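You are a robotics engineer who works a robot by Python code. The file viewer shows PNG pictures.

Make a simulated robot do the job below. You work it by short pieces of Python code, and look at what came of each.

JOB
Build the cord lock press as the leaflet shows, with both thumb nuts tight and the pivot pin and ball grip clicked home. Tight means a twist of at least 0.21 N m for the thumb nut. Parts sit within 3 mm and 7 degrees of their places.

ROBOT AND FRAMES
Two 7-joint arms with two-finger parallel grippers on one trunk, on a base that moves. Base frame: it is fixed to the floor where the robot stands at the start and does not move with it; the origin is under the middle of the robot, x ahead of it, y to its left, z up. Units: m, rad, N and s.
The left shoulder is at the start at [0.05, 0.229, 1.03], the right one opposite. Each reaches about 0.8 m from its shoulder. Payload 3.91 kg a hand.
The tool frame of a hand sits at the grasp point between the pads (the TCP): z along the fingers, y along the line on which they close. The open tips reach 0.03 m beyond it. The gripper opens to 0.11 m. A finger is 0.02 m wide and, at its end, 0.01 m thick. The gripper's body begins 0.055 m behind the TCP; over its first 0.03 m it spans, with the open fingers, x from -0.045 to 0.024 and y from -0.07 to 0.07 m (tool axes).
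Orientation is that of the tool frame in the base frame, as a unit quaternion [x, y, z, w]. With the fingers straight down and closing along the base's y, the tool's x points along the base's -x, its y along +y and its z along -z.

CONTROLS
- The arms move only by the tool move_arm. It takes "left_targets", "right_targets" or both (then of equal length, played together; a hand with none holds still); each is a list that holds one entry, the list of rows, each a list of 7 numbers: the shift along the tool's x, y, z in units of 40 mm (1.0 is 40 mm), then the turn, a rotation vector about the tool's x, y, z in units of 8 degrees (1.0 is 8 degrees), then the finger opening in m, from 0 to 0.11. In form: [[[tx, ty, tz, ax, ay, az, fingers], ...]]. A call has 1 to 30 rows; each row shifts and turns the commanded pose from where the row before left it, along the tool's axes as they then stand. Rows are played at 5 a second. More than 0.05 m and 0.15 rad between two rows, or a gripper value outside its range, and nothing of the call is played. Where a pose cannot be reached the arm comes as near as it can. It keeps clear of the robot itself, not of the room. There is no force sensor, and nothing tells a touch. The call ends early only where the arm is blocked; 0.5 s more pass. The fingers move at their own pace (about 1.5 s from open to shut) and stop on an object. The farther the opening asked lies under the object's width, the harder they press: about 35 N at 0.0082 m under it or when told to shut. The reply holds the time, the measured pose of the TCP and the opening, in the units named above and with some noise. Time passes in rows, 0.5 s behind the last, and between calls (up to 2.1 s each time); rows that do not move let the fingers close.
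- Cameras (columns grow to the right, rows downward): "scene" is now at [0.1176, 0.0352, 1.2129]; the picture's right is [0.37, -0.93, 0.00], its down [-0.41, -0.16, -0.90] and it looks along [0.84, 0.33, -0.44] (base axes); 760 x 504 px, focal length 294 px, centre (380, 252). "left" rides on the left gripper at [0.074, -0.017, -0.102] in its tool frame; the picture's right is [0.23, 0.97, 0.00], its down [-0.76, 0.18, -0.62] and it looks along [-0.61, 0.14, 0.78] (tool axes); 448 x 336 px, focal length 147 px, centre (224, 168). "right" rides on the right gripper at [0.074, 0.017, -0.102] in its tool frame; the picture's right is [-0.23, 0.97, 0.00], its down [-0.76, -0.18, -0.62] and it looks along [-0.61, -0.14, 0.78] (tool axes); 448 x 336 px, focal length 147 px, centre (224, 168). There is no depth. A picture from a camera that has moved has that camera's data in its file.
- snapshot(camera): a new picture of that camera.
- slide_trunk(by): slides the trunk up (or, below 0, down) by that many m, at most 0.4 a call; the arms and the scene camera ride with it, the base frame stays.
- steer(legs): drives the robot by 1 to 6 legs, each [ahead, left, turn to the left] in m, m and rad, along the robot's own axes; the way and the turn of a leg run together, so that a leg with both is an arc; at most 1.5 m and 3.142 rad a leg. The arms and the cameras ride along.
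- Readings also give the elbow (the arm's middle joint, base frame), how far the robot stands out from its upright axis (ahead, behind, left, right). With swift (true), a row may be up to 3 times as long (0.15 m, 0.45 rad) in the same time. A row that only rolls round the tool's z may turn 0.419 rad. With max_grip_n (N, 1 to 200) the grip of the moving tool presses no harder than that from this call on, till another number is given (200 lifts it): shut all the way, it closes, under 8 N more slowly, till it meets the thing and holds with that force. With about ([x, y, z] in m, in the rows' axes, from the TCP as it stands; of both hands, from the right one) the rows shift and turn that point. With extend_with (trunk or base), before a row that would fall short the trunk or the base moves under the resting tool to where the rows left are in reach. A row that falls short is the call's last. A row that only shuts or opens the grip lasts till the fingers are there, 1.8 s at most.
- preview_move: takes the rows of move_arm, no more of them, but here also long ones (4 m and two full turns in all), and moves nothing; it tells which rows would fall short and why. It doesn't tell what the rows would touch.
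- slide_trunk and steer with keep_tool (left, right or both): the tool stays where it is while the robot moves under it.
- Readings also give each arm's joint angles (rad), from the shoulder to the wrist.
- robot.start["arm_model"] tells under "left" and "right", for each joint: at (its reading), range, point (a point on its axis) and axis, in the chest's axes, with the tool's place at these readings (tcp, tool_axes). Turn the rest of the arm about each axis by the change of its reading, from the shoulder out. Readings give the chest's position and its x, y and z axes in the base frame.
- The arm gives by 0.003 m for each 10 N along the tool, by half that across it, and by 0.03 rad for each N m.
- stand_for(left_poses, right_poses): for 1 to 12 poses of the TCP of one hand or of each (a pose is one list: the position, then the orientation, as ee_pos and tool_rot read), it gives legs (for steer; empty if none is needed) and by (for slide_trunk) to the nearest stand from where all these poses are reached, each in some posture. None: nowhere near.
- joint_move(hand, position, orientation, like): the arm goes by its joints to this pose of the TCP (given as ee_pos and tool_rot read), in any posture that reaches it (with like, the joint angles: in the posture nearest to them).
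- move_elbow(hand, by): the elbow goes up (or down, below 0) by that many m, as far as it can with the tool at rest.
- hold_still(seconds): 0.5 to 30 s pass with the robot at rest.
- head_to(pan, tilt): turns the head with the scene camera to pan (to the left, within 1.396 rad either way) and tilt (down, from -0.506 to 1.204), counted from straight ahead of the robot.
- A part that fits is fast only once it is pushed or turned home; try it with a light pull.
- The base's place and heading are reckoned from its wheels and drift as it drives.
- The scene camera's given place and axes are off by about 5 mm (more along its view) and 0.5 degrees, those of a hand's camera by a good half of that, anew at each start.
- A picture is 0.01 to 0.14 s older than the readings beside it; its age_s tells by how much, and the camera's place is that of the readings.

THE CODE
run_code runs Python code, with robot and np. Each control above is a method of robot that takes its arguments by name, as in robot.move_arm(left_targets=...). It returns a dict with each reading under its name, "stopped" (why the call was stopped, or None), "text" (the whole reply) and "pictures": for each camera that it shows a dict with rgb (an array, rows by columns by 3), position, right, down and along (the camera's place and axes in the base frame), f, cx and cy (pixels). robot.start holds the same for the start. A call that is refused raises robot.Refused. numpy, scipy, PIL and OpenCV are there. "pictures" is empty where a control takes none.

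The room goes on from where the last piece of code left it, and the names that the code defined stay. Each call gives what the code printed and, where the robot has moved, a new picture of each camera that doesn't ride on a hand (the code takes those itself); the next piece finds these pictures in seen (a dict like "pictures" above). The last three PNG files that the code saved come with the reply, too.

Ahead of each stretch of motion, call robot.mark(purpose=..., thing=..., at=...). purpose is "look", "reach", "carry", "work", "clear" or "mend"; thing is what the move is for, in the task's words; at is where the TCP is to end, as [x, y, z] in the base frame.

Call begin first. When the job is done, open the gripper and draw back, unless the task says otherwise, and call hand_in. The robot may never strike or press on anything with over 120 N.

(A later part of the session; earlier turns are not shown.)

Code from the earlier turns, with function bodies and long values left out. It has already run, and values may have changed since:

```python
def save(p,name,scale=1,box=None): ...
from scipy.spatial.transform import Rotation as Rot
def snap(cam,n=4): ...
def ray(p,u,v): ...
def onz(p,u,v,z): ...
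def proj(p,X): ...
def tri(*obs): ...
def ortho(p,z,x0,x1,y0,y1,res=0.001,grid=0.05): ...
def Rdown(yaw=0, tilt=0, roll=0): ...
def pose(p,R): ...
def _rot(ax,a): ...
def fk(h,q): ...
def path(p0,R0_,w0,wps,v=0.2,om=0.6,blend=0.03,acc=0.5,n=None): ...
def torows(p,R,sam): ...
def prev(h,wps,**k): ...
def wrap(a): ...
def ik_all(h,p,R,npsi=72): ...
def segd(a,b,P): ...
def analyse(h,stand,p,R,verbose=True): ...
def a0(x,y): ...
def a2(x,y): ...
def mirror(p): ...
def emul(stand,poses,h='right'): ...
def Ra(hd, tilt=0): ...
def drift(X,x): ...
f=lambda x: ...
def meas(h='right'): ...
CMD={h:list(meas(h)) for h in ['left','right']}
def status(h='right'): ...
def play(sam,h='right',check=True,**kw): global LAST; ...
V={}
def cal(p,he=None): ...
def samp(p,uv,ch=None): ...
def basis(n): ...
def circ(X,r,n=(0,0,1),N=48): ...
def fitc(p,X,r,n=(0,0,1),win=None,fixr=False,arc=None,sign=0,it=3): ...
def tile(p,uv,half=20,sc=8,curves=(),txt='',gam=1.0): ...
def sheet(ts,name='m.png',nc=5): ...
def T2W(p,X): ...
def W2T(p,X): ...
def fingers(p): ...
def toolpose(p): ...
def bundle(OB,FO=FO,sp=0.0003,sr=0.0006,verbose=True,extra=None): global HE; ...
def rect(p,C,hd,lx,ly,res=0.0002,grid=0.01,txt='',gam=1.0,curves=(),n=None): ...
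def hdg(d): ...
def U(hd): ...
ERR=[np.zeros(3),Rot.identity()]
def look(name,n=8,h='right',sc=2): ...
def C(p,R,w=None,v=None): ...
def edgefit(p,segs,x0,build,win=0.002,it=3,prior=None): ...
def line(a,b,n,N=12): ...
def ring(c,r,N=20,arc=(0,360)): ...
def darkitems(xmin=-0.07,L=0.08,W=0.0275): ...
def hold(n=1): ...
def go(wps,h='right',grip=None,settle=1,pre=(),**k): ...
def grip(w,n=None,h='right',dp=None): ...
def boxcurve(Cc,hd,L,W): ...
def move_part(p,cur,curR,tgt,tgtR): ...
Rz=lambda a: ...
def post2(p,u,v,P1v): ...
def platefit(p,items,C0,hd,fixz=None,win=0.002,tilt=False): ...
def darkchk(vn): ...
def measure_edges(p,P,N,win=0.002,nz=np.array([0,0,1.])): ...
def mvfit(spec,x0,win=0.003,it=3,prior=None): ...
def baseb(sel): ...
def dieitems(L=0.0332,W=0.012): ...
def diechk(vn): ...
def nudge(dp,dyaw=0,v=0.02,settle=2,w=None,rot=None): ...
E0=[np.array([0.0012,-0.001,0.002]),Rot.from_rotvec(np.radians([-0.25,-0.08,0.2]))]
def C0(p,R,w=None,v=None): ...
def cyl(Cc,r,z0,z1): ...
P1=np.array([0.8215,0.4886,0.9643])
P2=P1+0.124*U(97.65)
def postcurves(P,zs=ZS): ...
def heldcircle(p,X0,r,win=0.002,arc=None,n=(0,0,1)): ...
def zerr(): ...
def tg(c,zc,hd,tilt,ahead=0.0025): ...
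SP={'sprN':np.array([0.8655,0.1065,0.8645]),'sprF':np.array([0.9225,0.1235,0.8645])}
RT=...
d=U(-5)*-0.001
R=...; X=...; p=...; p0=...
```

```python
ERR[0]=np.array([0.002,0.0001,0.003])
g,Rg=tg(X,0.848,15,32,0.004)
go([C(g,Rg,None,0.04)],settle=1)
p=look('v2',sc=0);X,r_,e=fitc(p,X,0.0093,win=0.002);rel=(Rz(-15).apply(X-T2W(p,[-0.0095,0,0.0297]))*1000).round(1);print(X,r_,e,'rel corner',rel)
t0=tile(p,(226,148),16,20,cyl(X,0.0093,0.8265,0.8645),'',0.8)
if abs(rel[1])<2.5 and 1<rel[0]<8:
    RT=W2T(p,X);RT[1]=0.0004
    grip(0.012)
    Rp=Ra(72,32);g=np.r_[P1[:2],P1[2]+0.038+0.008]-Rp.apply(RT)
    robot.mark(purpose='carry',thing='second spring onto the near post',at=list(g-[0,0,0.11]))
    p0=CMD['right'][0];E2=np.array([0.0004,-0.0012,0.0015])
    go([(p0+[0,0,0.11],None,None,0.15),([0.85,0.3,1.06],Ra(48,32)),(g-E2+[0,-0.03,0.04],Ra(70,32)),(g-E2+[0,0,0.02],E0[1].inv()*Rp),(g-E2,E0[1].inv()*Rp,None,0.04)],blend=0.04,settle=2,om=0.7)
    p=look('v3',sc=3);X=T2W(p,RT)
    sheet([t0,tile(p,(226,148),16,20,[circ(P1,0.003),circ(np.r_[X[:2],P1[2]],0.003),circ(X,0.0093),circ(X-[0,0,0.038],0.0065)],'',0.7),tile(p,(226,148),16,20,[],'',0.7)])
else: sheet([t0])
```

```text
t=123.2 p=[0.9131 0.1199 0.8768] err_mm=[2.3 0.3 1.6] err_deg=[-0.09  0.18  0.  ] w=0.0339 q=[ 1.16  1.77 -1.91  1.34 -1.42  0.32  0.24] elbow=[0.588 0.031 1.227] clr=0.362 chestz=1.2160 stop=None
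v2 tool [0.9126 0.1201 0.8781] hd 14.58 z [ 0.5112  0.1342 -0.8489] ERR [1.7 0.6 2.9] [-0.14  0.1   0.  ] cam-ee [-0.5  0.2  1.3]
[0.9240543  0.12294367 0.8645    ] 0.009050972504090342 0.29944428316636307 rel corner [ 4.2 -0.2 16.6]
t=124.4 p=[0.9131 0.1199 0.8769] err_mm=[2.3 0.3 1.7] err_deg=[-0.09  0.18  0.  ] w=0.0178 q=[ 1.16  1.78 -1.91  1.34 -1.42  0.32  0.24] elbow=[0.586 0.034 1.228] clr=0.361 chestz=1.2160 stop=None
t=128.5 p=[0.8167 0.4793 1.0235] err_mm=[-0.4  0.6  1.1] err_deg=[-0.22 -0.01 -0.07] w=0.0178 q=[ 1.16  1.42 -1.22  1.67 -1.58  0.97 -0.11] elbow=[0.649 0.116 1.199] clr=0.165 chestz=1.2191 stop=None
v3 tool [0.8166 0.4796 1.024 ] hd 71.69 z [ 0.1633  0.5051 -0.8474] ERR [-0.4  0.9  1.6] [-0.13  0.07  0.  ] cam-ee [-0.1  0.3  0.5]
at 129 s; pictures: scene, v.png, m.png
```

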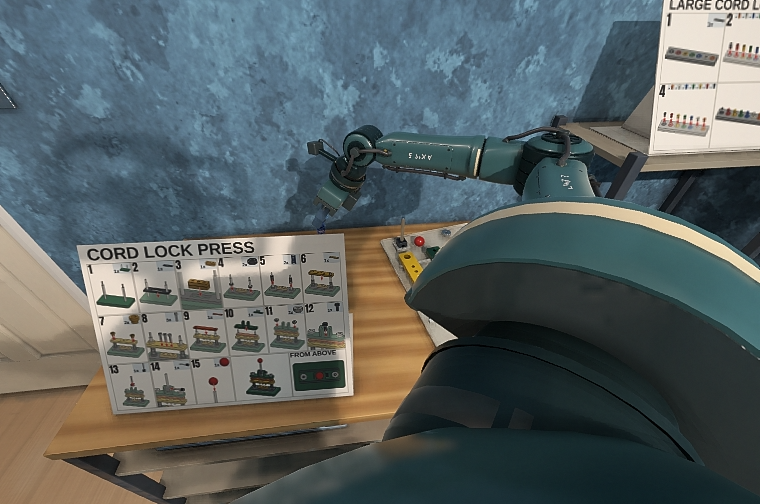

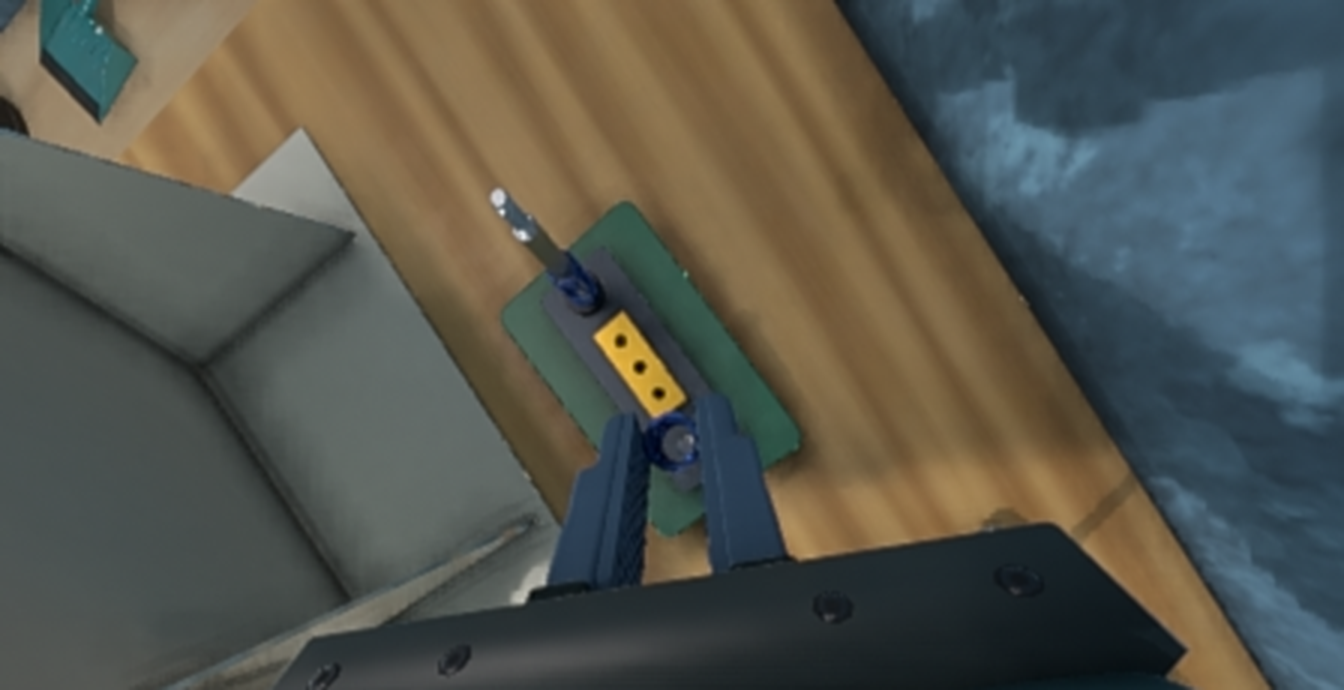

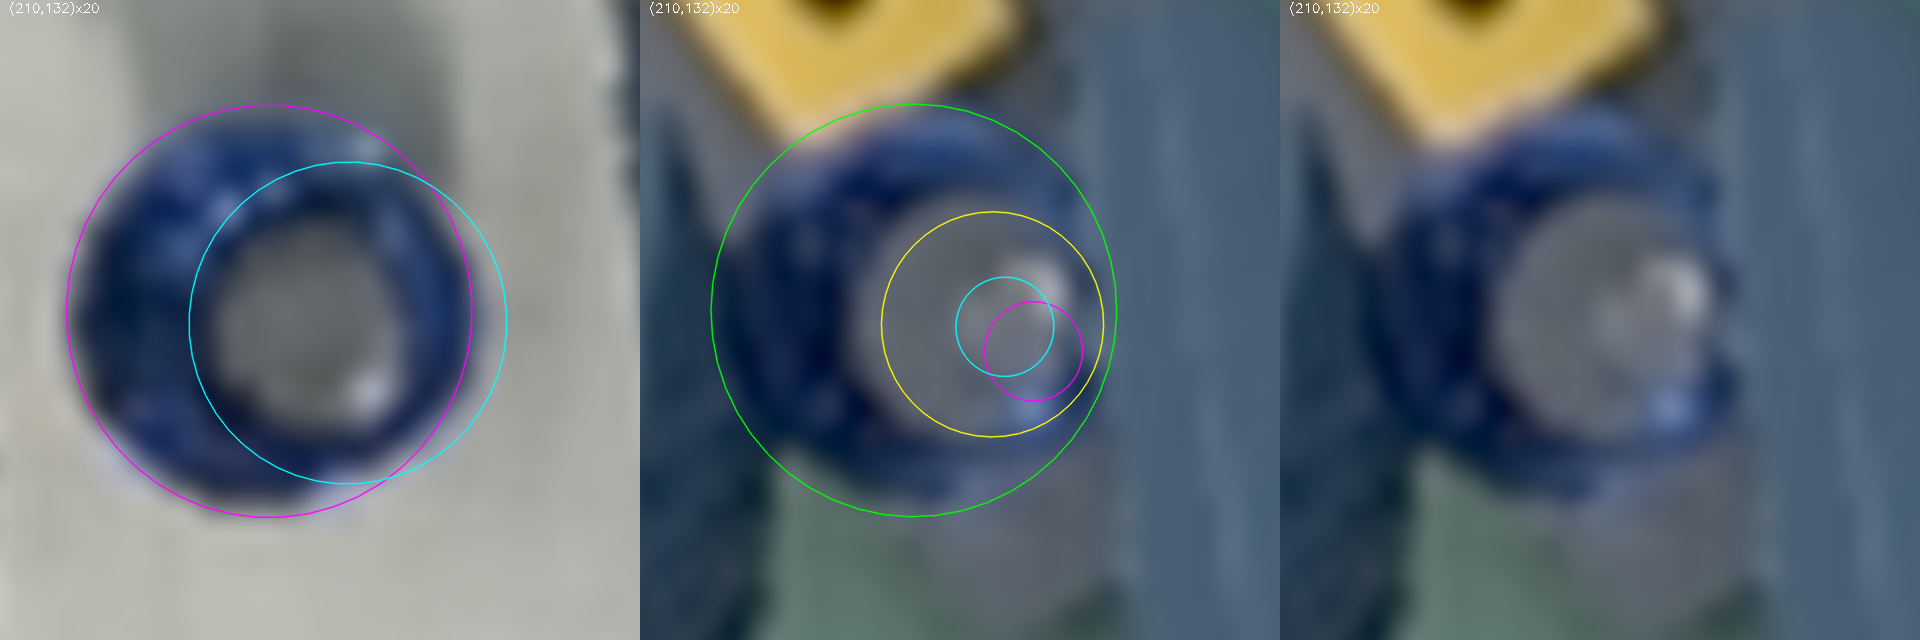

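```python
Xs=onz(p,210+387/20,132+349/20,P1[2]);d=(Xs-X)*0.75;d[2]=0;print(d*1000)
p0,R=CMD['right']
go([(p0+d+[0,0,-0.005],R,None,0.02),(p0+d+[0,0,-0.026],R,None,0.03),(p0+d+[0,0,-0.039],R,None,0.018)],blend=0.002,settle=0)
p=look('v4',sc=0);X=T2W(p,RT);print(X)
sheet([tile(p,(226,148),16,22,[circ(P1,0.003),circ(np.r_[X[:2],P1[2]],0.003),circ(X,0.0093)],'',0.7),tile(p,(226,148),16,22,[],'',0.7)])
```

```text
[ 0.40142991 -1.37516082  0.        ]
t=130.7 p=[0.8183 0.4776 0.9853] err_mm=[0.8 0.3 1.9] err_deg=[-0.22 -0.01 -0.07] w=0.0178 q=[ 1.09  1.41 -1.25  1.65 -1.59  0.87 -0.12] elbow=[0.648 0.118 1.19 ] clr=0.146 chestz=1.2190 stop=None
v4 tool [0.8181 0.4771 0.9856] hd 71.61 z [ 0.1653  0.5038 -0.8479] ERR [ 0.6 -0.2  2.2] [-0.2   0.01 -0.13] cam-ee [-0.2 -0.5  0.3]
[0.82213733 0.48823239 0.97202032]
at 131 s; pictures: scene, m.png
```

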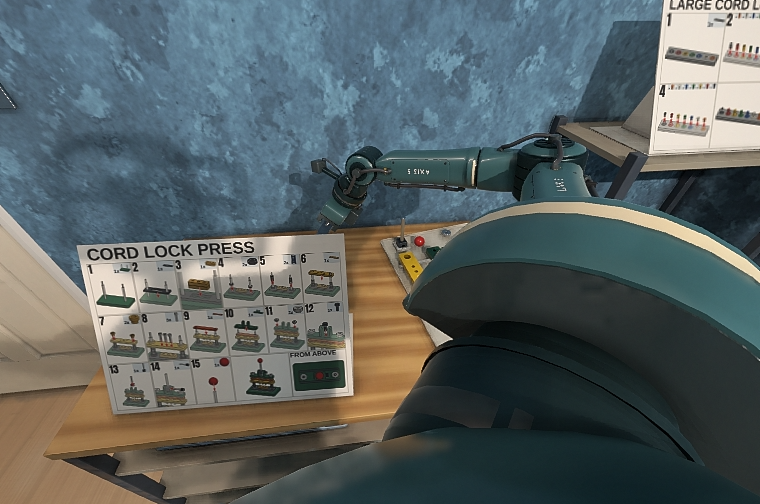

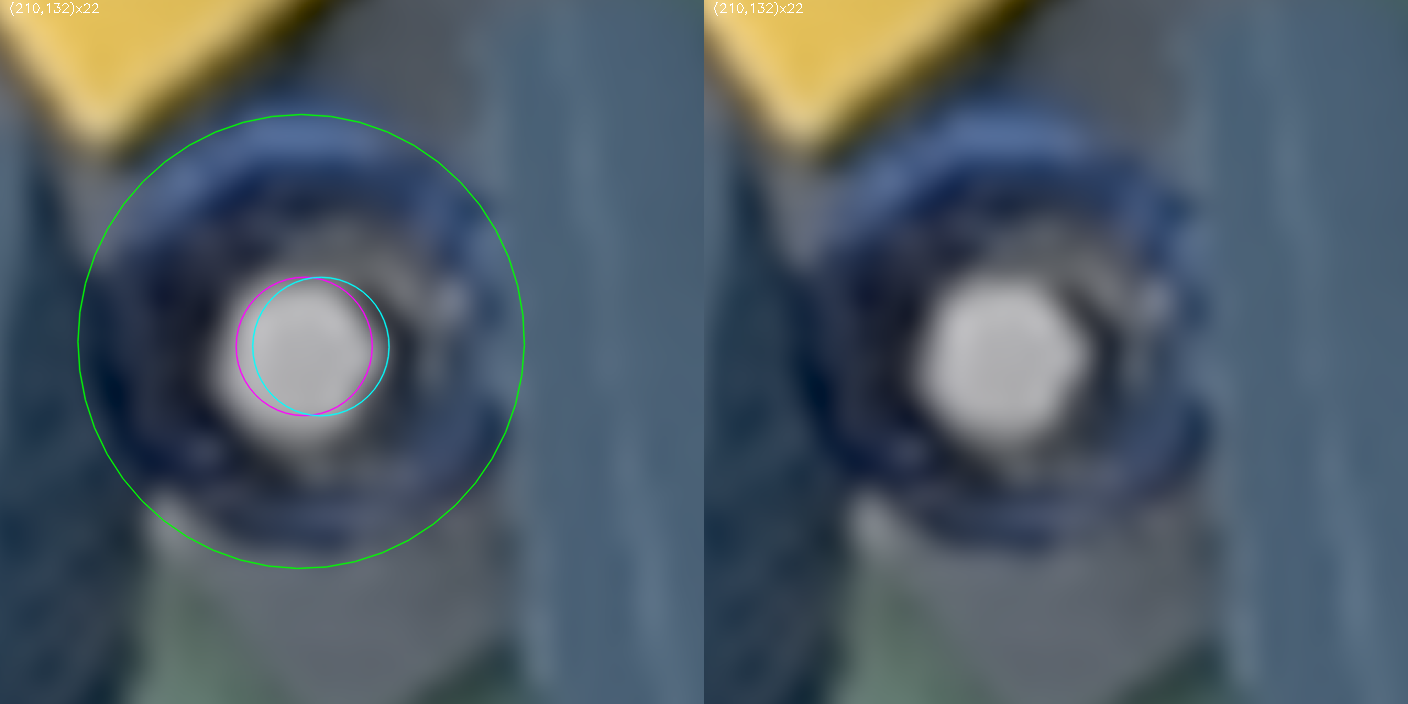

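```python
nudge([-0.0006,0,-0.070],v=0.065,settle=0)
if zerr()<4.5:
    robot.mark(purpose='clear',thing='second spring')
    grip(0.034)
    p=look('v5',sc=0);t0=tile(p,(210,120),60,6,[],'',0.7)
    YC=np.array([0.8142,0.2592,0.8462])
    robot.mark(purpose='reach',thing='yellow punch plate',at=[YC[0],YC[1],0.862])
    p0,R=CMD['right']
    go([(p0-R.apply([0,0,0.08])+[0,0,0.012],R,None,0.12),C0([0.81,0.31,0.985],Ra(35,10),0.048),C0([YC[0],YC[1],0.95],Ra(17),0.052),C0([YC[0],YC[1],0.905],Ra(16.65),0.052,0.08)],blend=0.03,settle=2,om=0.7)
    p=look('y1',sc=3)
    sheet([t0,rect(p,YC,16.65,0.1,0.05,0.00018,txt='y1')],nc=2)
```

```text
t=132.2 p=[0.8187 0.4758 0.9156] err_mm=[ 1.8 -1.5  2.2] err_deg=[-0.13  0.05 -0.04] w=0.0178 q=[ 1.08  1.36 -1.43  1.58 -1.59  0.68 -0.15] elbow=[0.653 0.131 1.179] clr=0.132 chestz=1.2155 stop=None
t=132.8 p=[0.8188 0.4757 0.9156] err_mm=[ 1.9 -1.6  2.2] err_deg=[-0.22 -0.01 -0.07] w=0.0339 q=[ 1.08  1.36 -1.43  1.58 -1.59  0.68 -0.15] elbow=[0.653 0.131 1.179] clr=0.131 chestz=1.2155 stop=None
v5 tool [0.818  0.4771 0.9157] hd 71.62 z [ 0.1644  0.5047 -0.8475] ERR [ 1.1 -0.2  2.3] [-0.15  0.05 -0.08] cam-ee [-0.8  1.4  0.1]
t=136.5 p=[0.8142 0.259  0.9055] err_mm=[ 1.2 -1.2  2.5] err_deg=[-0.28  0.15  0.46] w=0.0515 q=[ 0.98  1.62 -1.4   1.56 -1.53  1.15  0.56] elbow=[0.62  0.066 1.217] clr=0.227 chestz=1.2155 stop=None
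y1 tool [0.8151 0.2592 0.906 ] hd 16.95 z [-0.0026 -0.     -1.    ] ERR [ 2.1 -1.   3. ] [-0.25  0.07  0.5 ] cam-ee [0.9 0.2 0.5]
at 137 s; pictures: scene, v.png
```

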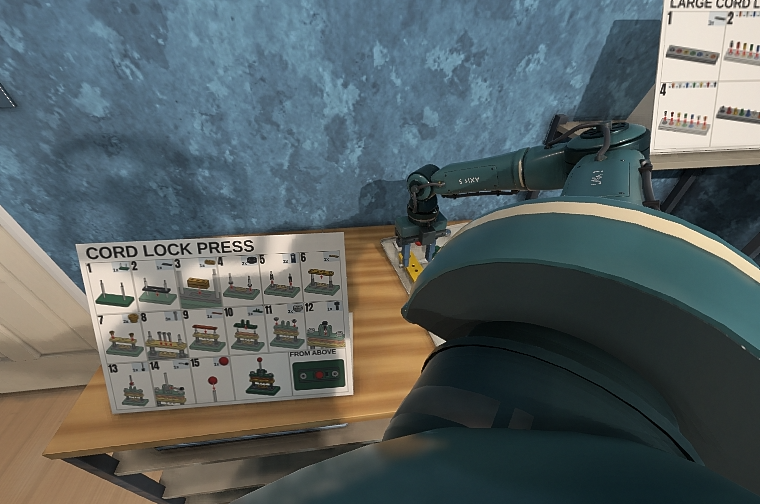

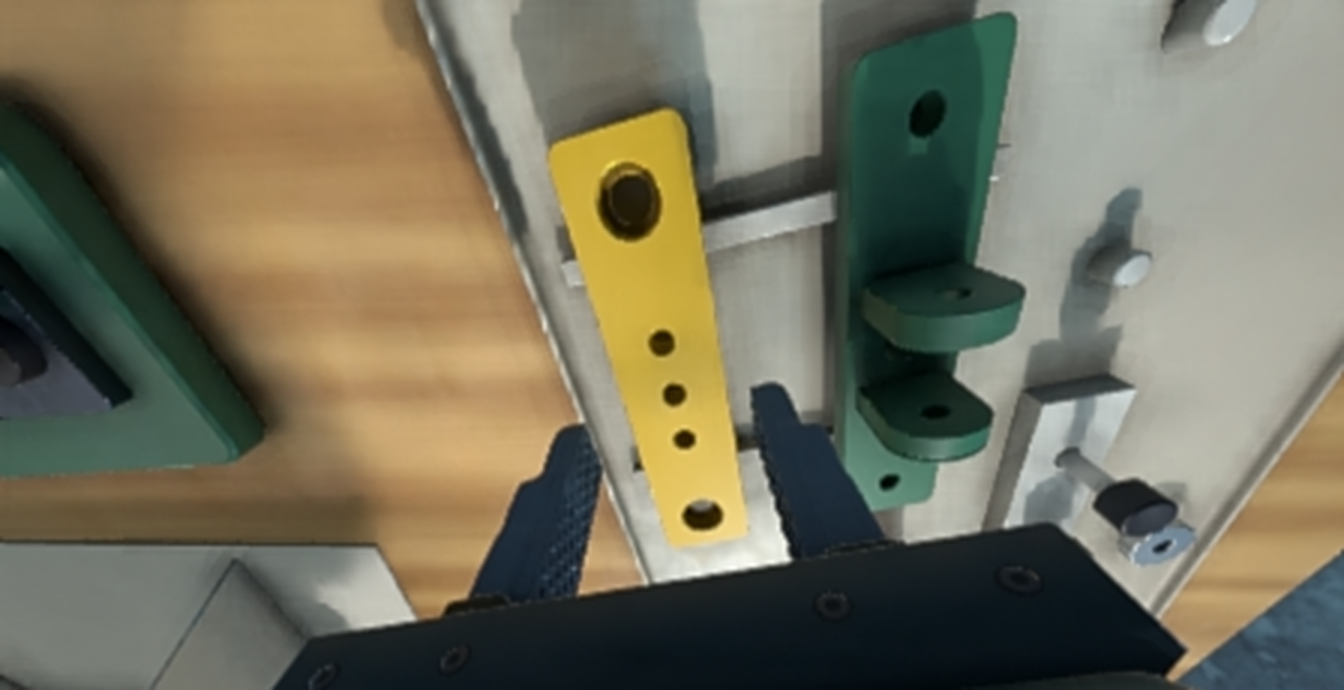

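```python
hs=[fitc(p,YC+U(16.65)*d,r,win=0.002) for d,r in [(-0.062,0.0094),(-0.02,0.0042),(0,0.0042),(0.02,0.0042),(0.062,0.0094)]]
print([(h[0].round(4),round(h[1]*1000,2)) for h in hs],np.linalg.norm(hs[0][0]-hs[4][0]),hdg(hs[4][0]-hs[0][0]))
sheet([rect(p,YC,16.65,0.1,0.04,0.00015,txt='y1',gam=0.8),t0],nc=1)
```

```text
[(array([0.755 , 0.2403, 0.8462]), np.float64(9.37)), (array([0.7951, 0.2523, 0.8462]), np.float64(4.41)), (array([0.8144, 0.258 , 0.8462]), np.float64(4.48)), (array([0.8335, 0.2639, 0.8462]), np.float64(4.61)), (array([0.8739, 0.2759, 0.8462]), np.float64(9.62))] 0.12415832637087221 16.678606976774578
at 137 s; pictures: m.png
```

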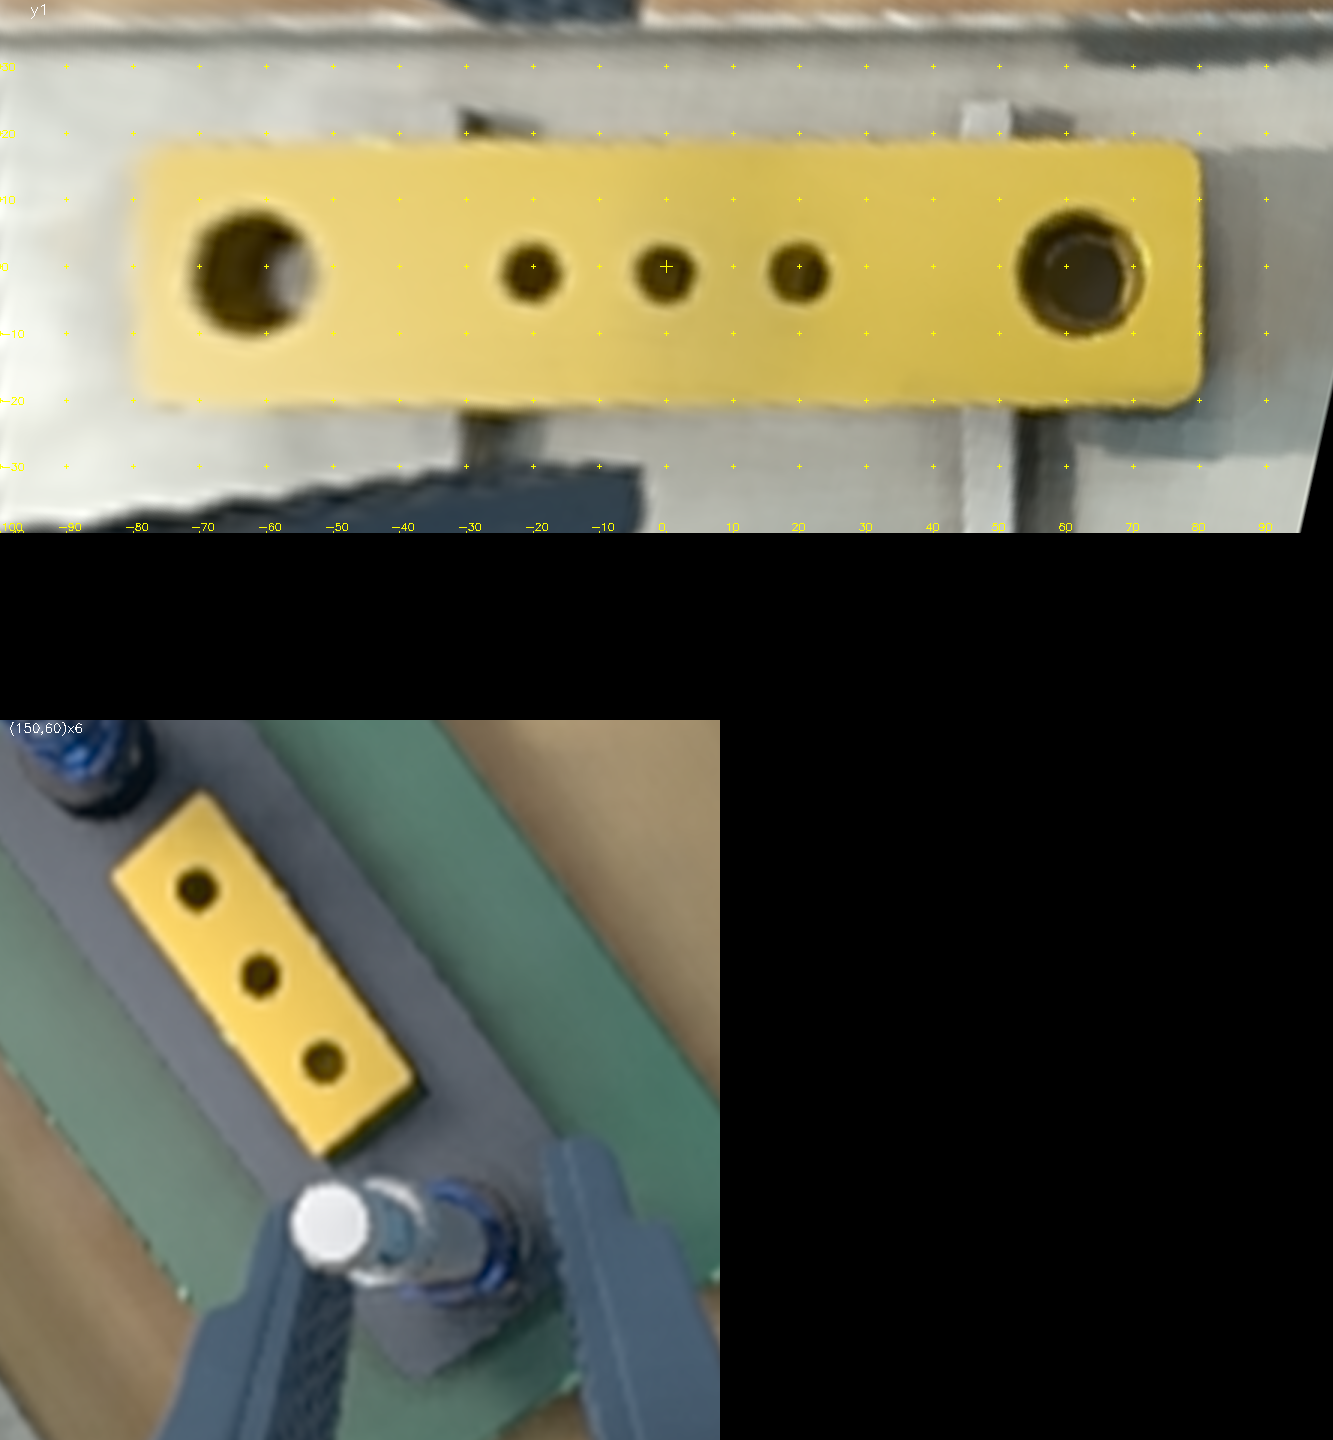

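```python
YC=hs[2][0];ERR[0]=np.array([0.0018,-0.0011,0.0025])
go([C([YC[0],YC[1],0.8655],Ra(16.68),0.048,0.05)],settle=1)
def yelitems(): return [ring([d,0,0],0.0045,16) for d in (-0.02,0,0.02)]+[ring([0.062,0,0],0.0096,28),line([-0.04,0.02,0],[0.07,0.02,0],[0,1,0],16),line([0.02,-0.02,0],[0.07,-0.02,0],[0,-1,0],10),line([0.08,-0.013,0],[0.08,0.013,0],[1,0,0],8)]
p=look('y2',sc=0);c,h,t,e,_=platefit(p,yelitems(),YC,16.68);rel=(W2T(p,c)*1000).round(1);print(c,h,e,rel)
if np.abs(rel[:2]).max()<3:
    grip(0.028)
    robot.mark(purpose='carry',thing='yellow punch plate onto the posts',at=[0.8133,0.55,0.93])
    BC=(P1+P2)/2;HB=97.6-180
    p0=CMD['right'][0];E2=np.array([0.0012,-0.001,0.002]);Rh=Rot.from_rotvec(np.radians([0.3,0.05,-0.2]))*Ra(HB);g=np.r_[BC[:2],1.004]-E2
    go([(p0+[0,0,0.125],None,None,0.15),([0.815,0.36,1.03],Ra(-35)),([0.815,0.46,1.03],Ra(-75)),(g+[0,0,0.02],Rh),(g,Rh,None,0.04)],blend=0.04,om=0.7,settle=2)
    p=look('y3',sc=3)
```

```text
t=137.9 p=[0.8139 0.2592 0.8648] err_mm=[1.3 0.1 1.8] err_deg=[-0.28  0.3   0.26] w=0.0485 q=[ 0.92  1.57 -1.45  1.5  -1.53  1.05  0.56] elbow=[0.631 0.075 1.204] clr=0.228 chestz=1.2155 stop=None
y2 tool [0.815  0.2576 0.8659] hd 16.32 z [-0.0032 -0.0018 -1.    ] ERR [ 2.4 -1.5  2.9] [-0.35  0.25  0.15] cam-ee [ 1.1 -1.6  1.1]
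[0.81486431 0.2575445  0.84680932] 16.72819799472306 0.22612727931367346 [-0.  -0.  19.1]
t=138.5 p=[0.8138 0.2594 0.8647] err_mm=[1.2 0.3 1.7] err_deg=[-0.28  0.3   0.26] w=0.0398 q=[ 0.92  1.57 -1.45  1.5  -1.53  1.05  0.56] elbow=[0.629 0.076 1.203] clr=0.228 chestz=1.2155 stop=None
t=143.4 p=[0.8138 0.5527 1.0035] err_mm=[1.8 1.7 1.5] err_deg=[-0.06  0.05  0.47] w=0.0398 q=[ 1.36  0.87 -1.26  1.13 -1.75  1.65  2.6 ] elbow=[0.675 0.282 1.174] clr=0.126 chestz=1.2137 stop=None
y3 tool [0.8126 0.5522 1.0055] hd -82.11 z [-0.0023  0.0044 -1.    ] ERR [0.5 1.1 3.5] [-0.05  0.08  0.49] cam-ee [-1.2 -0.5  2. ]
at 143 s; pictures: scene, v.png
```

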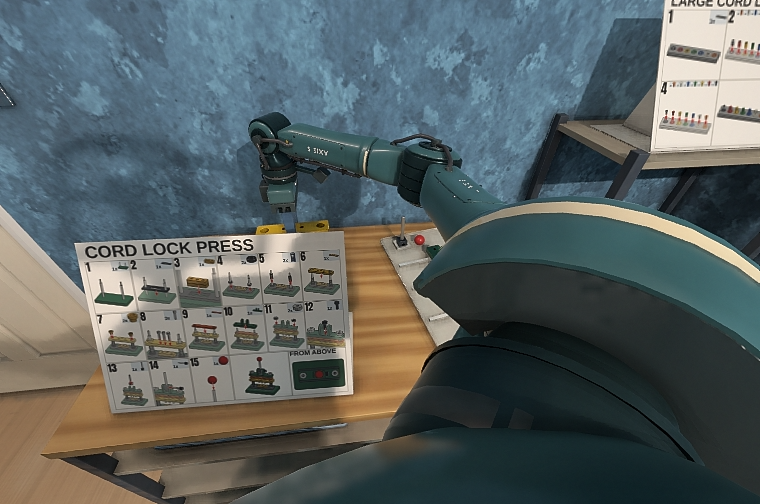

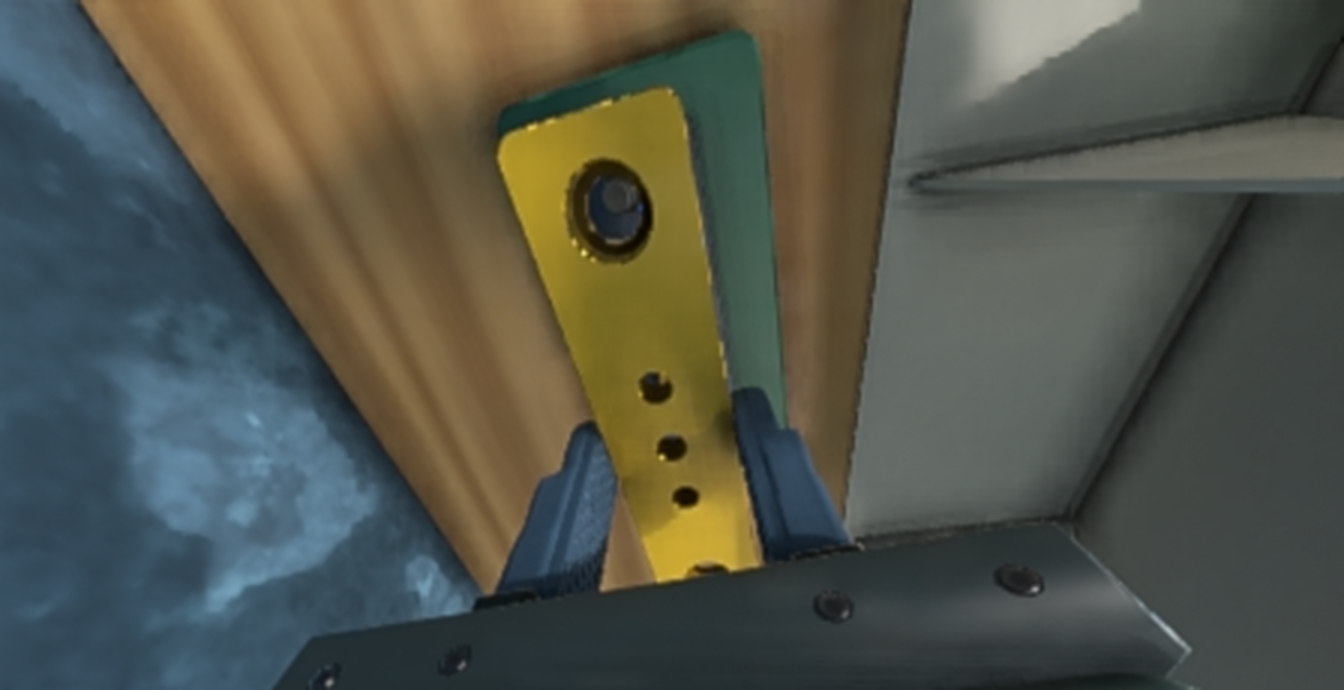

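```python
LAST=robot.move_elbow(hand='right',by=0.07);status()
def basefit(p,sel=[('+y',-0.085,0.03),('-x',-0.045,0.045)]):
    x0=np.array([0.8135,0.5497,0.8439,np.radians(97.5),0.0994,0.0586])
    x,e=mvfit([(p,baseb(sel))],x0,prior=lambda y:[(y[2]-x0[2])/1e-5,(y[4]-x0[4])/1e-5,(y[5]-x0[5])/1e-5])
    return x[:3],np.degrees(x[3]),e
for vn in ['d3','d4','d5','d7','y3']: print(vn,basefit(cal(V[vn])))
def yelchk(vn,r0=0.0033):
    p=cal(V[vn]);c,h,t,e,_=platefit(p,yelitems(),T2W(p,[0,0.0004,0.0191]),hdg(p['tR'].apply([1,0,0])),tilt=True)
    H=c+U(h)*0.062;print('plate',c.round(4),round(h,2),'pitch',round(t,2),round(e,2),(W2T(p,c)*1000).round(1))
    Xs,r_,e=fitc(p,P1,r0,win=0.0014);b=basefit(p);print('stud',Xs.round(4),round(r_*1000,1),round(e,2),'off',((Xs-H)*1000).round(1),'base',b[0].round(4),round(b[1],2),'dyaw',round(b[1]-180-h,2))
    sheet([tile(p,proj(p,H),22,14,[circ(Xs,0.003),circ(np.r_[H[:2],P1[2]],0.003),circ(H,0.0096),circ(H-[0,0,0.012],0.007)],vn,0.6),tile(p,proj(p,H),22,14,[],vn,0.6)])
    return c,h,H,Xs,b
p=look('y4',sc=0);c,h,H,Xs,b=yelchk('y4')
```

```text
t=144.9 p=[0.8139 0.5528 1.0036] err_mm=[1.9 1.8 1.6] err_deg=[-0.06  0.05  0.47] w=0.0398 q=[ 1.7   0.86 -1.89  1.13 -1.4   1.4   2.6 ] elbow=[0.679 0.289 1.24 ] clr=0.158 chestz=1.2174 stop=None
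d3 (array([0.81373451, 0.55012992, 0.8439    ]), np.float64(96.82834233076515), np.float64(0.55216709594118))
d4 (array([0.81367983, 0.55018383, 0.8439    ]), np.float64(96.73828212676206), np.float64(0.548915402305513))
d5 (array([0.8133461 , 0.54971795, 0.8439    ]), np.float64(97.80982020006434), np.float64(0.48145756587423205))
d7 (array([0.81379575, 0.54971862, 0.8439    ]), np.float64(97.78009500685013), np.float64(0.6414619647337334))
y3 (array([0.81155   , 0.54927623, 0.8439    ]), np.float64(98.26475008961813), np.float64(0.44805977084728205))
y4 tool [0.8126 0.5524 1.0056] hd -82.09 z [-0.0026  0.0054 -1.    ] ERR [0.6 1.3 3.6] [0.01 0.1  0.51] cam-ee [-1.3 -0.4  2. ]
plate [0.8124 0.5522 0.9865] -81.96 pitch -0.15 0.35 [ 0.3  0.2 19. ]
stud [0.8215 0.4885 0.9643] 3.3 0.25 off [  0.5  -2.3 -22.2] base [0.8115 0.5494 0.8439] 98.56 dyaw 0.52
at 145 s; pictures: scene, m.png
```

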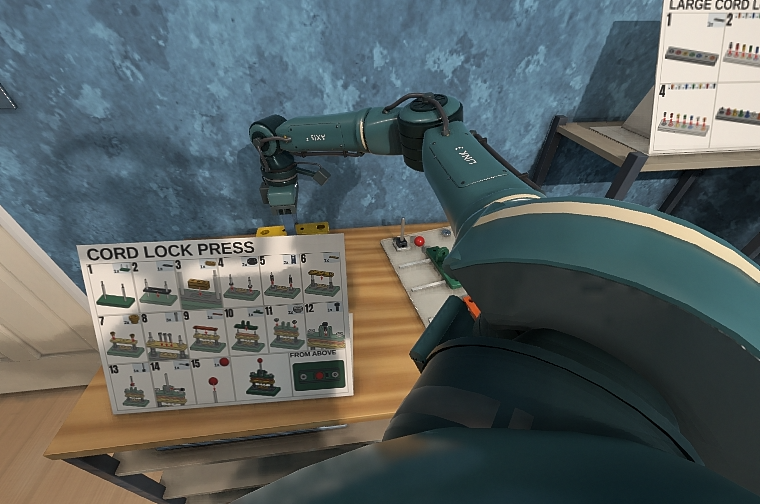

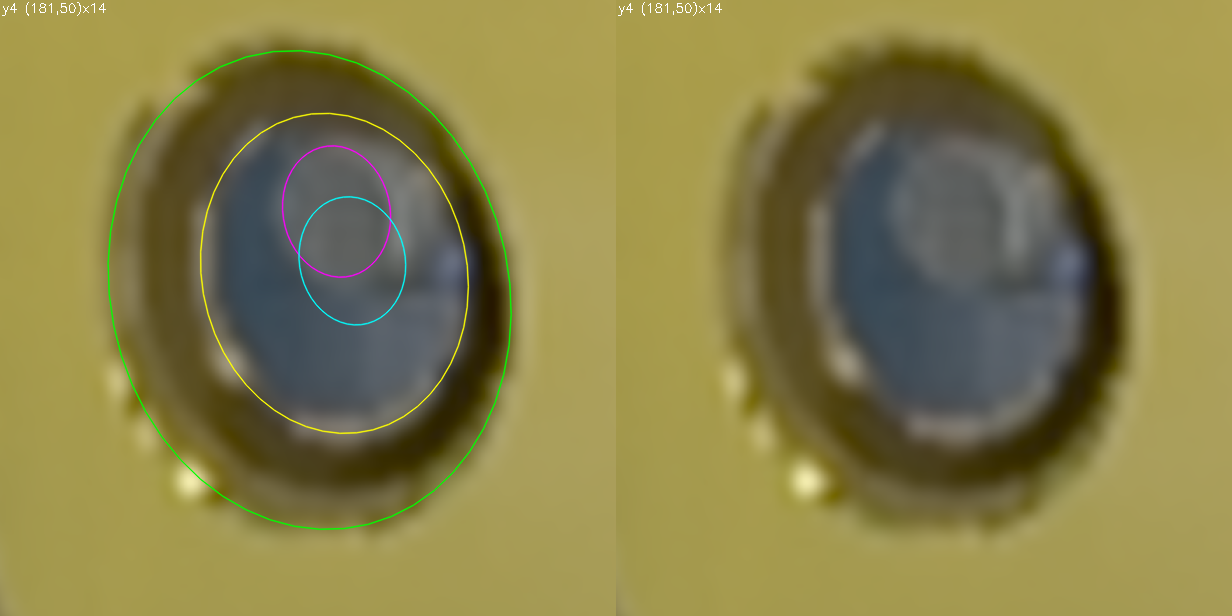

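```python
def baseedge(p,a=-0.085,b=0.03):
    Cc=np.array([0.8135,0.5497,0.8439]);s=np.linspace(a,b,40);P=Cc+s[:,None]*U(97.6)+0.0586*U(187.6);N=np.tile(U(187.6),(40,1))
    t=np.linspace(-0.005,0.005,61);I=samp(p,proj(p,P[:,None]+N[:,None]*t[None,:,None]));f=(I[...,0]-I[...,1])/(I.sum(2)+1)
    lo=f[:,:6].mean(1,keepdims=True);hi=f[:,-6:].mean(1,keepdims=True);e=0.005-np.clip((f-lo)/(hi-lo),0,1).mean(1)*0.01
    k=np.polyfit(s,e,1);return round(97.6+np.degrees(k[0]),2),round(k[1]*1000,2),round(np.std(e-np.polyval(k,s))*1000,2)
for vn in ['d3','d4','d5','d6','d7','e3','y3','y4']: print(vn,baseedge(cal(V[vn])))
ts=[]
for vn,uv in [('s3',(501/3,134/3)),('v3',(498/3,196/3)),('r3',(985/3,21/3))]:
    q=cal(V[vn]);X,r_,e=fitc(q,onz(q,*uv,P1[2]),0.0033,win=0.0015);print(vn,X,r_,e);ts.append(tile(q,uv,12,20,[circ(X,r_)]))
sheet(ts)
```

```text
d3 (np.float64(98.0), np.float64(1.17), np.float64(0.21))
d4 (np.float64(97.78), np.float64(1.59), np.float64(0.26))
d5 (np.float64(97.9), np.float64(1.35), np.float64(0.3))
d6 (np.float64(98.01), np.float64(1.52), np.float64(0.17))
d7 (np.float64(98.09), np.float64(1.04), np.float64(0.17))
e3 (np.float64(97.87), np.float64(0.52), np.float64(0.24))
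y3 (np.float64(97.87), np.float64(1.98), np.float64(0.2))
y4 (np.float64(97.87), np.float64(1.81), np.float64(0.19))
s3 [0.80317867 0.61300306 0.9643    ] 0.0031348977390782003 0.13967446259619098
v3 [0.80314125 0.61346522 0.9643    ] 0.0029105807788629002 0.18857943109524136
r3 [0.82144582 0.48732899 0.9643    ] 0.00304632007747642 0.2022381938186233
at 145 s; pictures: m.png
```

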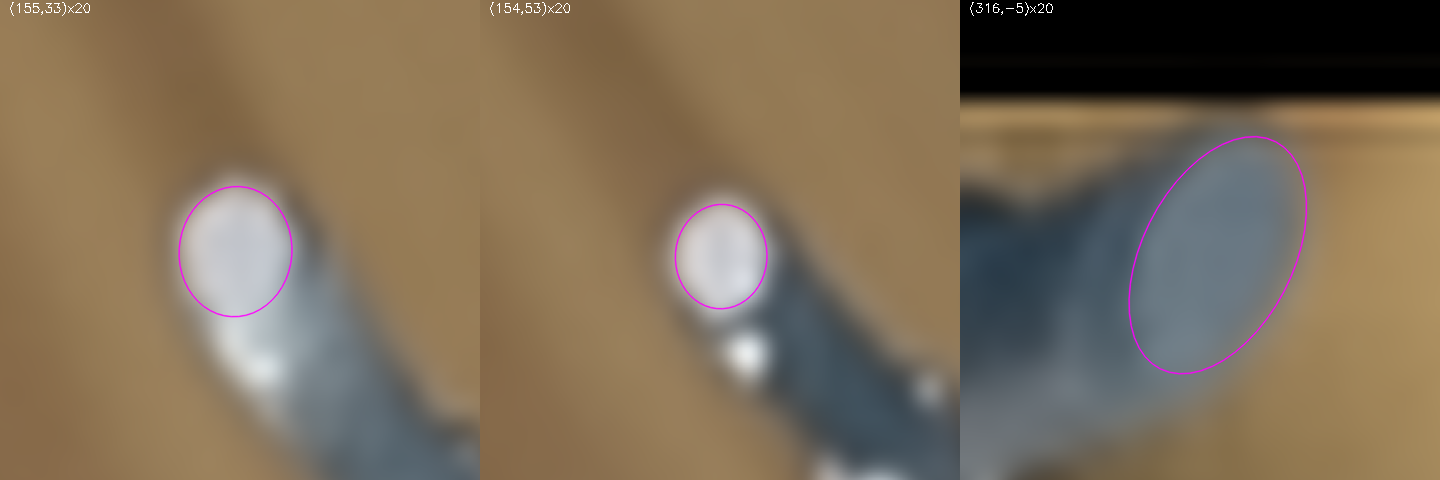

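```python
BH=97.9;P1=np.array([0.8214,0.4886,0.965]);P2=P1+0.124*U(BH);BC=(P1+P2)/2
p0,R=CMD['right'];d=np.array([0.0005,-0.0016,0])
go([(p0+d+[0,0,-0.005],Rz(-0.12)*R,None,0.02),(p0+d+[0,0,-0.028],None,None,0.025)],blend=0.002,settle=2)
p=look('y5',sc=0);c,h,H,Xs,b=yelchk('y5');print(baseedge(p))
```

```text
t=146.5 p=[0.8134 0.5496 0.9732] err_mm=[ 0.9  0.2 -0.8] err_deg=[0.01 0.13 0.1 ] w=0.0398 q=[ 1.64  0.86 -1.89  1.13 -1.41  1.35  2.6 ] elbow=[0.675 0.288 1.225] clr=0.138 chestz=1.2173 stop=None
y5 tool [0.8132 0.5505 0.9744] hd -82.56 z [-0.0013  0.0047 -1.    ] ERR [0.6 1.  0.4] [-0.03  0.02  0.16] cam-ee [-0.2  0.9  1.2]
plate [0.8129 0.5503 0.9554] -82.38 pitch -0.53 0.37 [ 0.2  0.2 19.1]
stud [0.821  0.4889 0.965 ] 4.1 0.14 off [-0.2  0.   9.6] base [0.8136 0.5506 0.8439] 97.1 dyaw -0.52
(np.float64(97.87), np.float64(1.4), np.float64(0.27))
at 147 s; pictures: scene, m.png
```

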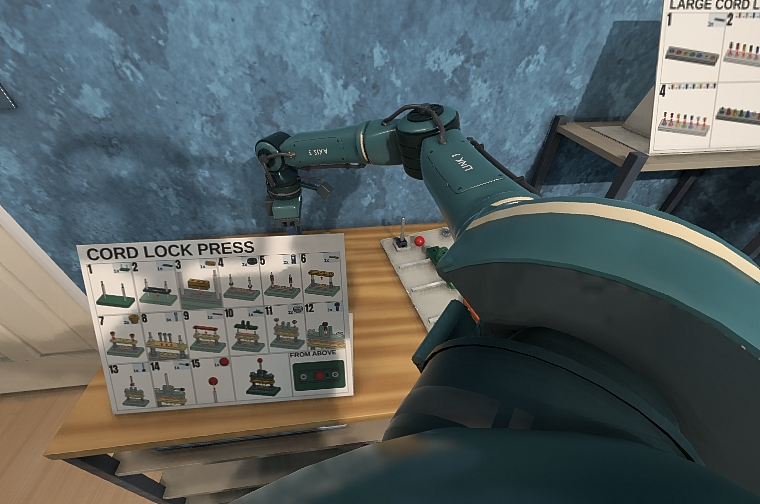

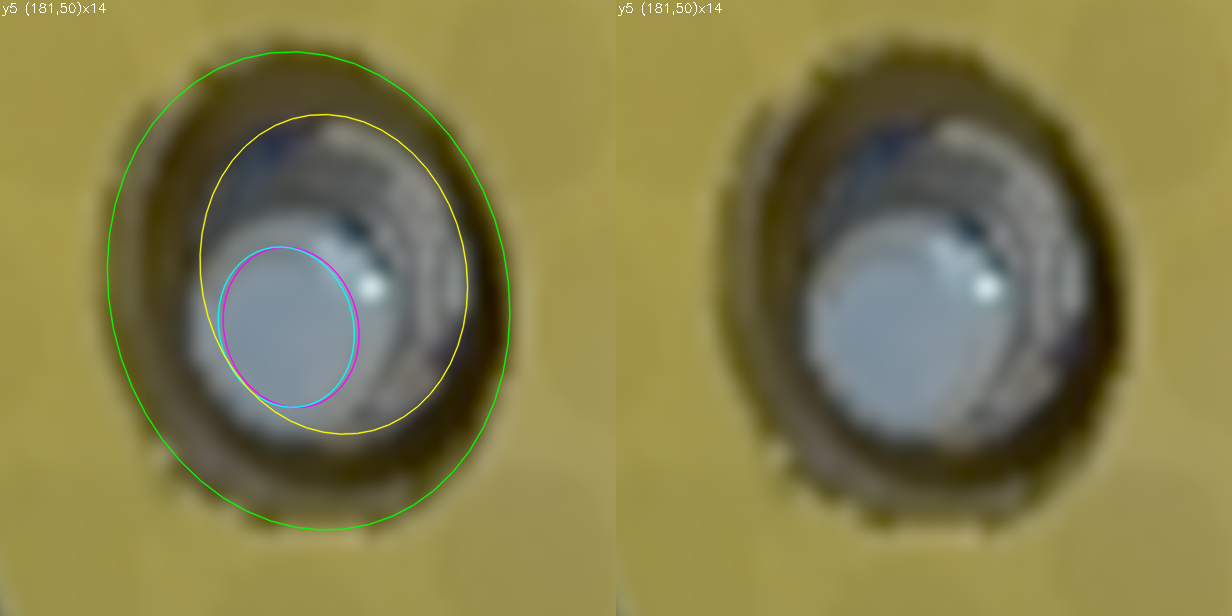

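```python
p0,R=CMD['right']
go([(p0+[-0.0002,0,-0.013],Rz(0.12)*R,None,0.013)],settle=0)
p=look('y6',sc=0);c,h,H,Xs,b=yelchk('y6',0.004)
```

```text
t=148.0 p=[0.8133 0.5492 0.9598] err_mm=[ 1.  -0.2 -1.2] err_deg=[ 0.01  0.13 -0.02] w=0.0398 q=[ 1.61  0.86 -1.89  1.12 -1.41  1.32  2.6 ] elbow=[0.679 0.288 1.221] clr=0.133 chestz=1.2173 stop=None
y6 tool [0.8129 0.5496 0.9618] hd -82.75 z [-0.0045  0.0059 -1.    ] ERR [0.5 0.1 0.8] [ 0.04  0.21 -0.15] cam-ee [-0.4  0.4  2. ]
plate [0.8126 0.5494 0.9427] -82.63 pitch -0.25 0.37 [ 0.2  0.3 19.1]
stud [0.8202 0.4881 0.965 ] 4.2 0.29 off [-0.3  0.2 22.3] base [0.8122 0.5502 0.8439] 97.55 dyaw 0.18
at 148 s; pictures: scene, m.png
```

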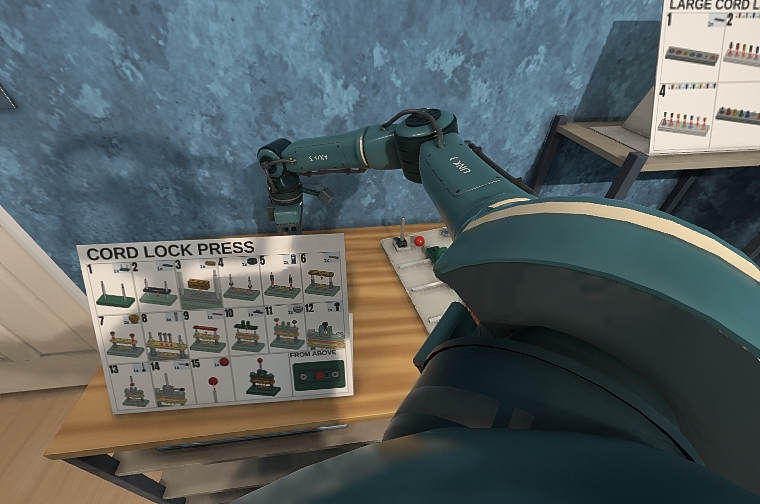

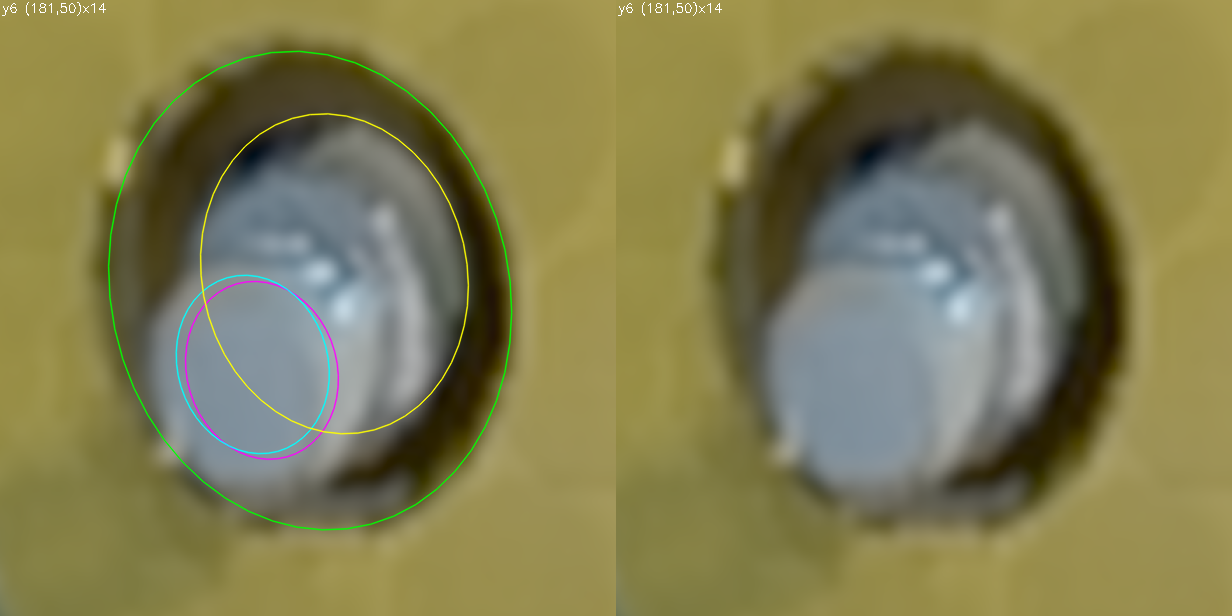

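```python
nudge([0,0,-0.0305],0.2,v=0.035,settle=0)
p=look('y7',sc=0);c,h,t,e,_=platefit(p,yelitems()[:3]+yelitems()[4:],T2W(p,[0,0.0004,0.0191]),-82.4,tilt=True);print(c,h,t,e,W2T(p,c))
if abs(t)<2:
    robot.mark(purpose='clear',thing='yellow punch plate')
    grip(0.052)
    p=look('y8',sc=3);c,h,t,e,_=platefit(p,yelitems()[:3]+yelitems()[4:],T2W(p,[0,0.0004,0.021]),-82.4,tilt=True);print(c,h,t,e,W2T(p,c))
```

```text
t=149.4 p=[0.8132 0.5493 0.9343] err_mm=[ 0.9 -0.1  3.8] err_deg=[ 0.02 -0.03  0.1 ] w=0.0398 q=[ 1.56  0.84 -1.89  1.08 -1.42  1.27  2.58] elbow=[0.676 0.295 1.208] clr=0.117 chestz=1.2166 stop=None
y7 tool [0.8135 0.5506 0.9347] hd -82.37 z [ 0.0023  0.0062 -1.    ] ERR [1.1 1.2 4.2] [ 0.06 -0.18  0.03] cam-ee [0.3 1.3 0.4]
[0.81329703 0.550457   0.91562805] -82.19023969285202 -0.40635846304478745 0.27176497076316697 [0.00026436 0.00026974 0.01905524]
t=150.0 p=[0.8147 0.5485 0.9308] err_mm=[ 2.4 -0.9  0.3] err_deg=[ 0.02 -0.03  0.1 ] w=0.0517 q=[ 1.55  0.84 -1.9   1.08 -1.41  1.26  2.58] elbow=[0.678 0.298 1.206] clr=0.116 chestz=1.2169 stop=None
y8 tool [0.8152 0.5487 0.9312] hd -82.40 z [ 0.0015  0.0037 -1.    ] ERR [ 2.9 -0.8  0.7] [-0.09 -0.14 -0.  ] cam-ee [0.5 0.2 0.4]
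[0.81382751 0.54970002 0.91466672] -82.13581532084824 -1.0493943598907403 0.2730554894968598 [-0.00113879  0.00130475  0.01652786]
at 150 s; pictures: scene, v.png
```

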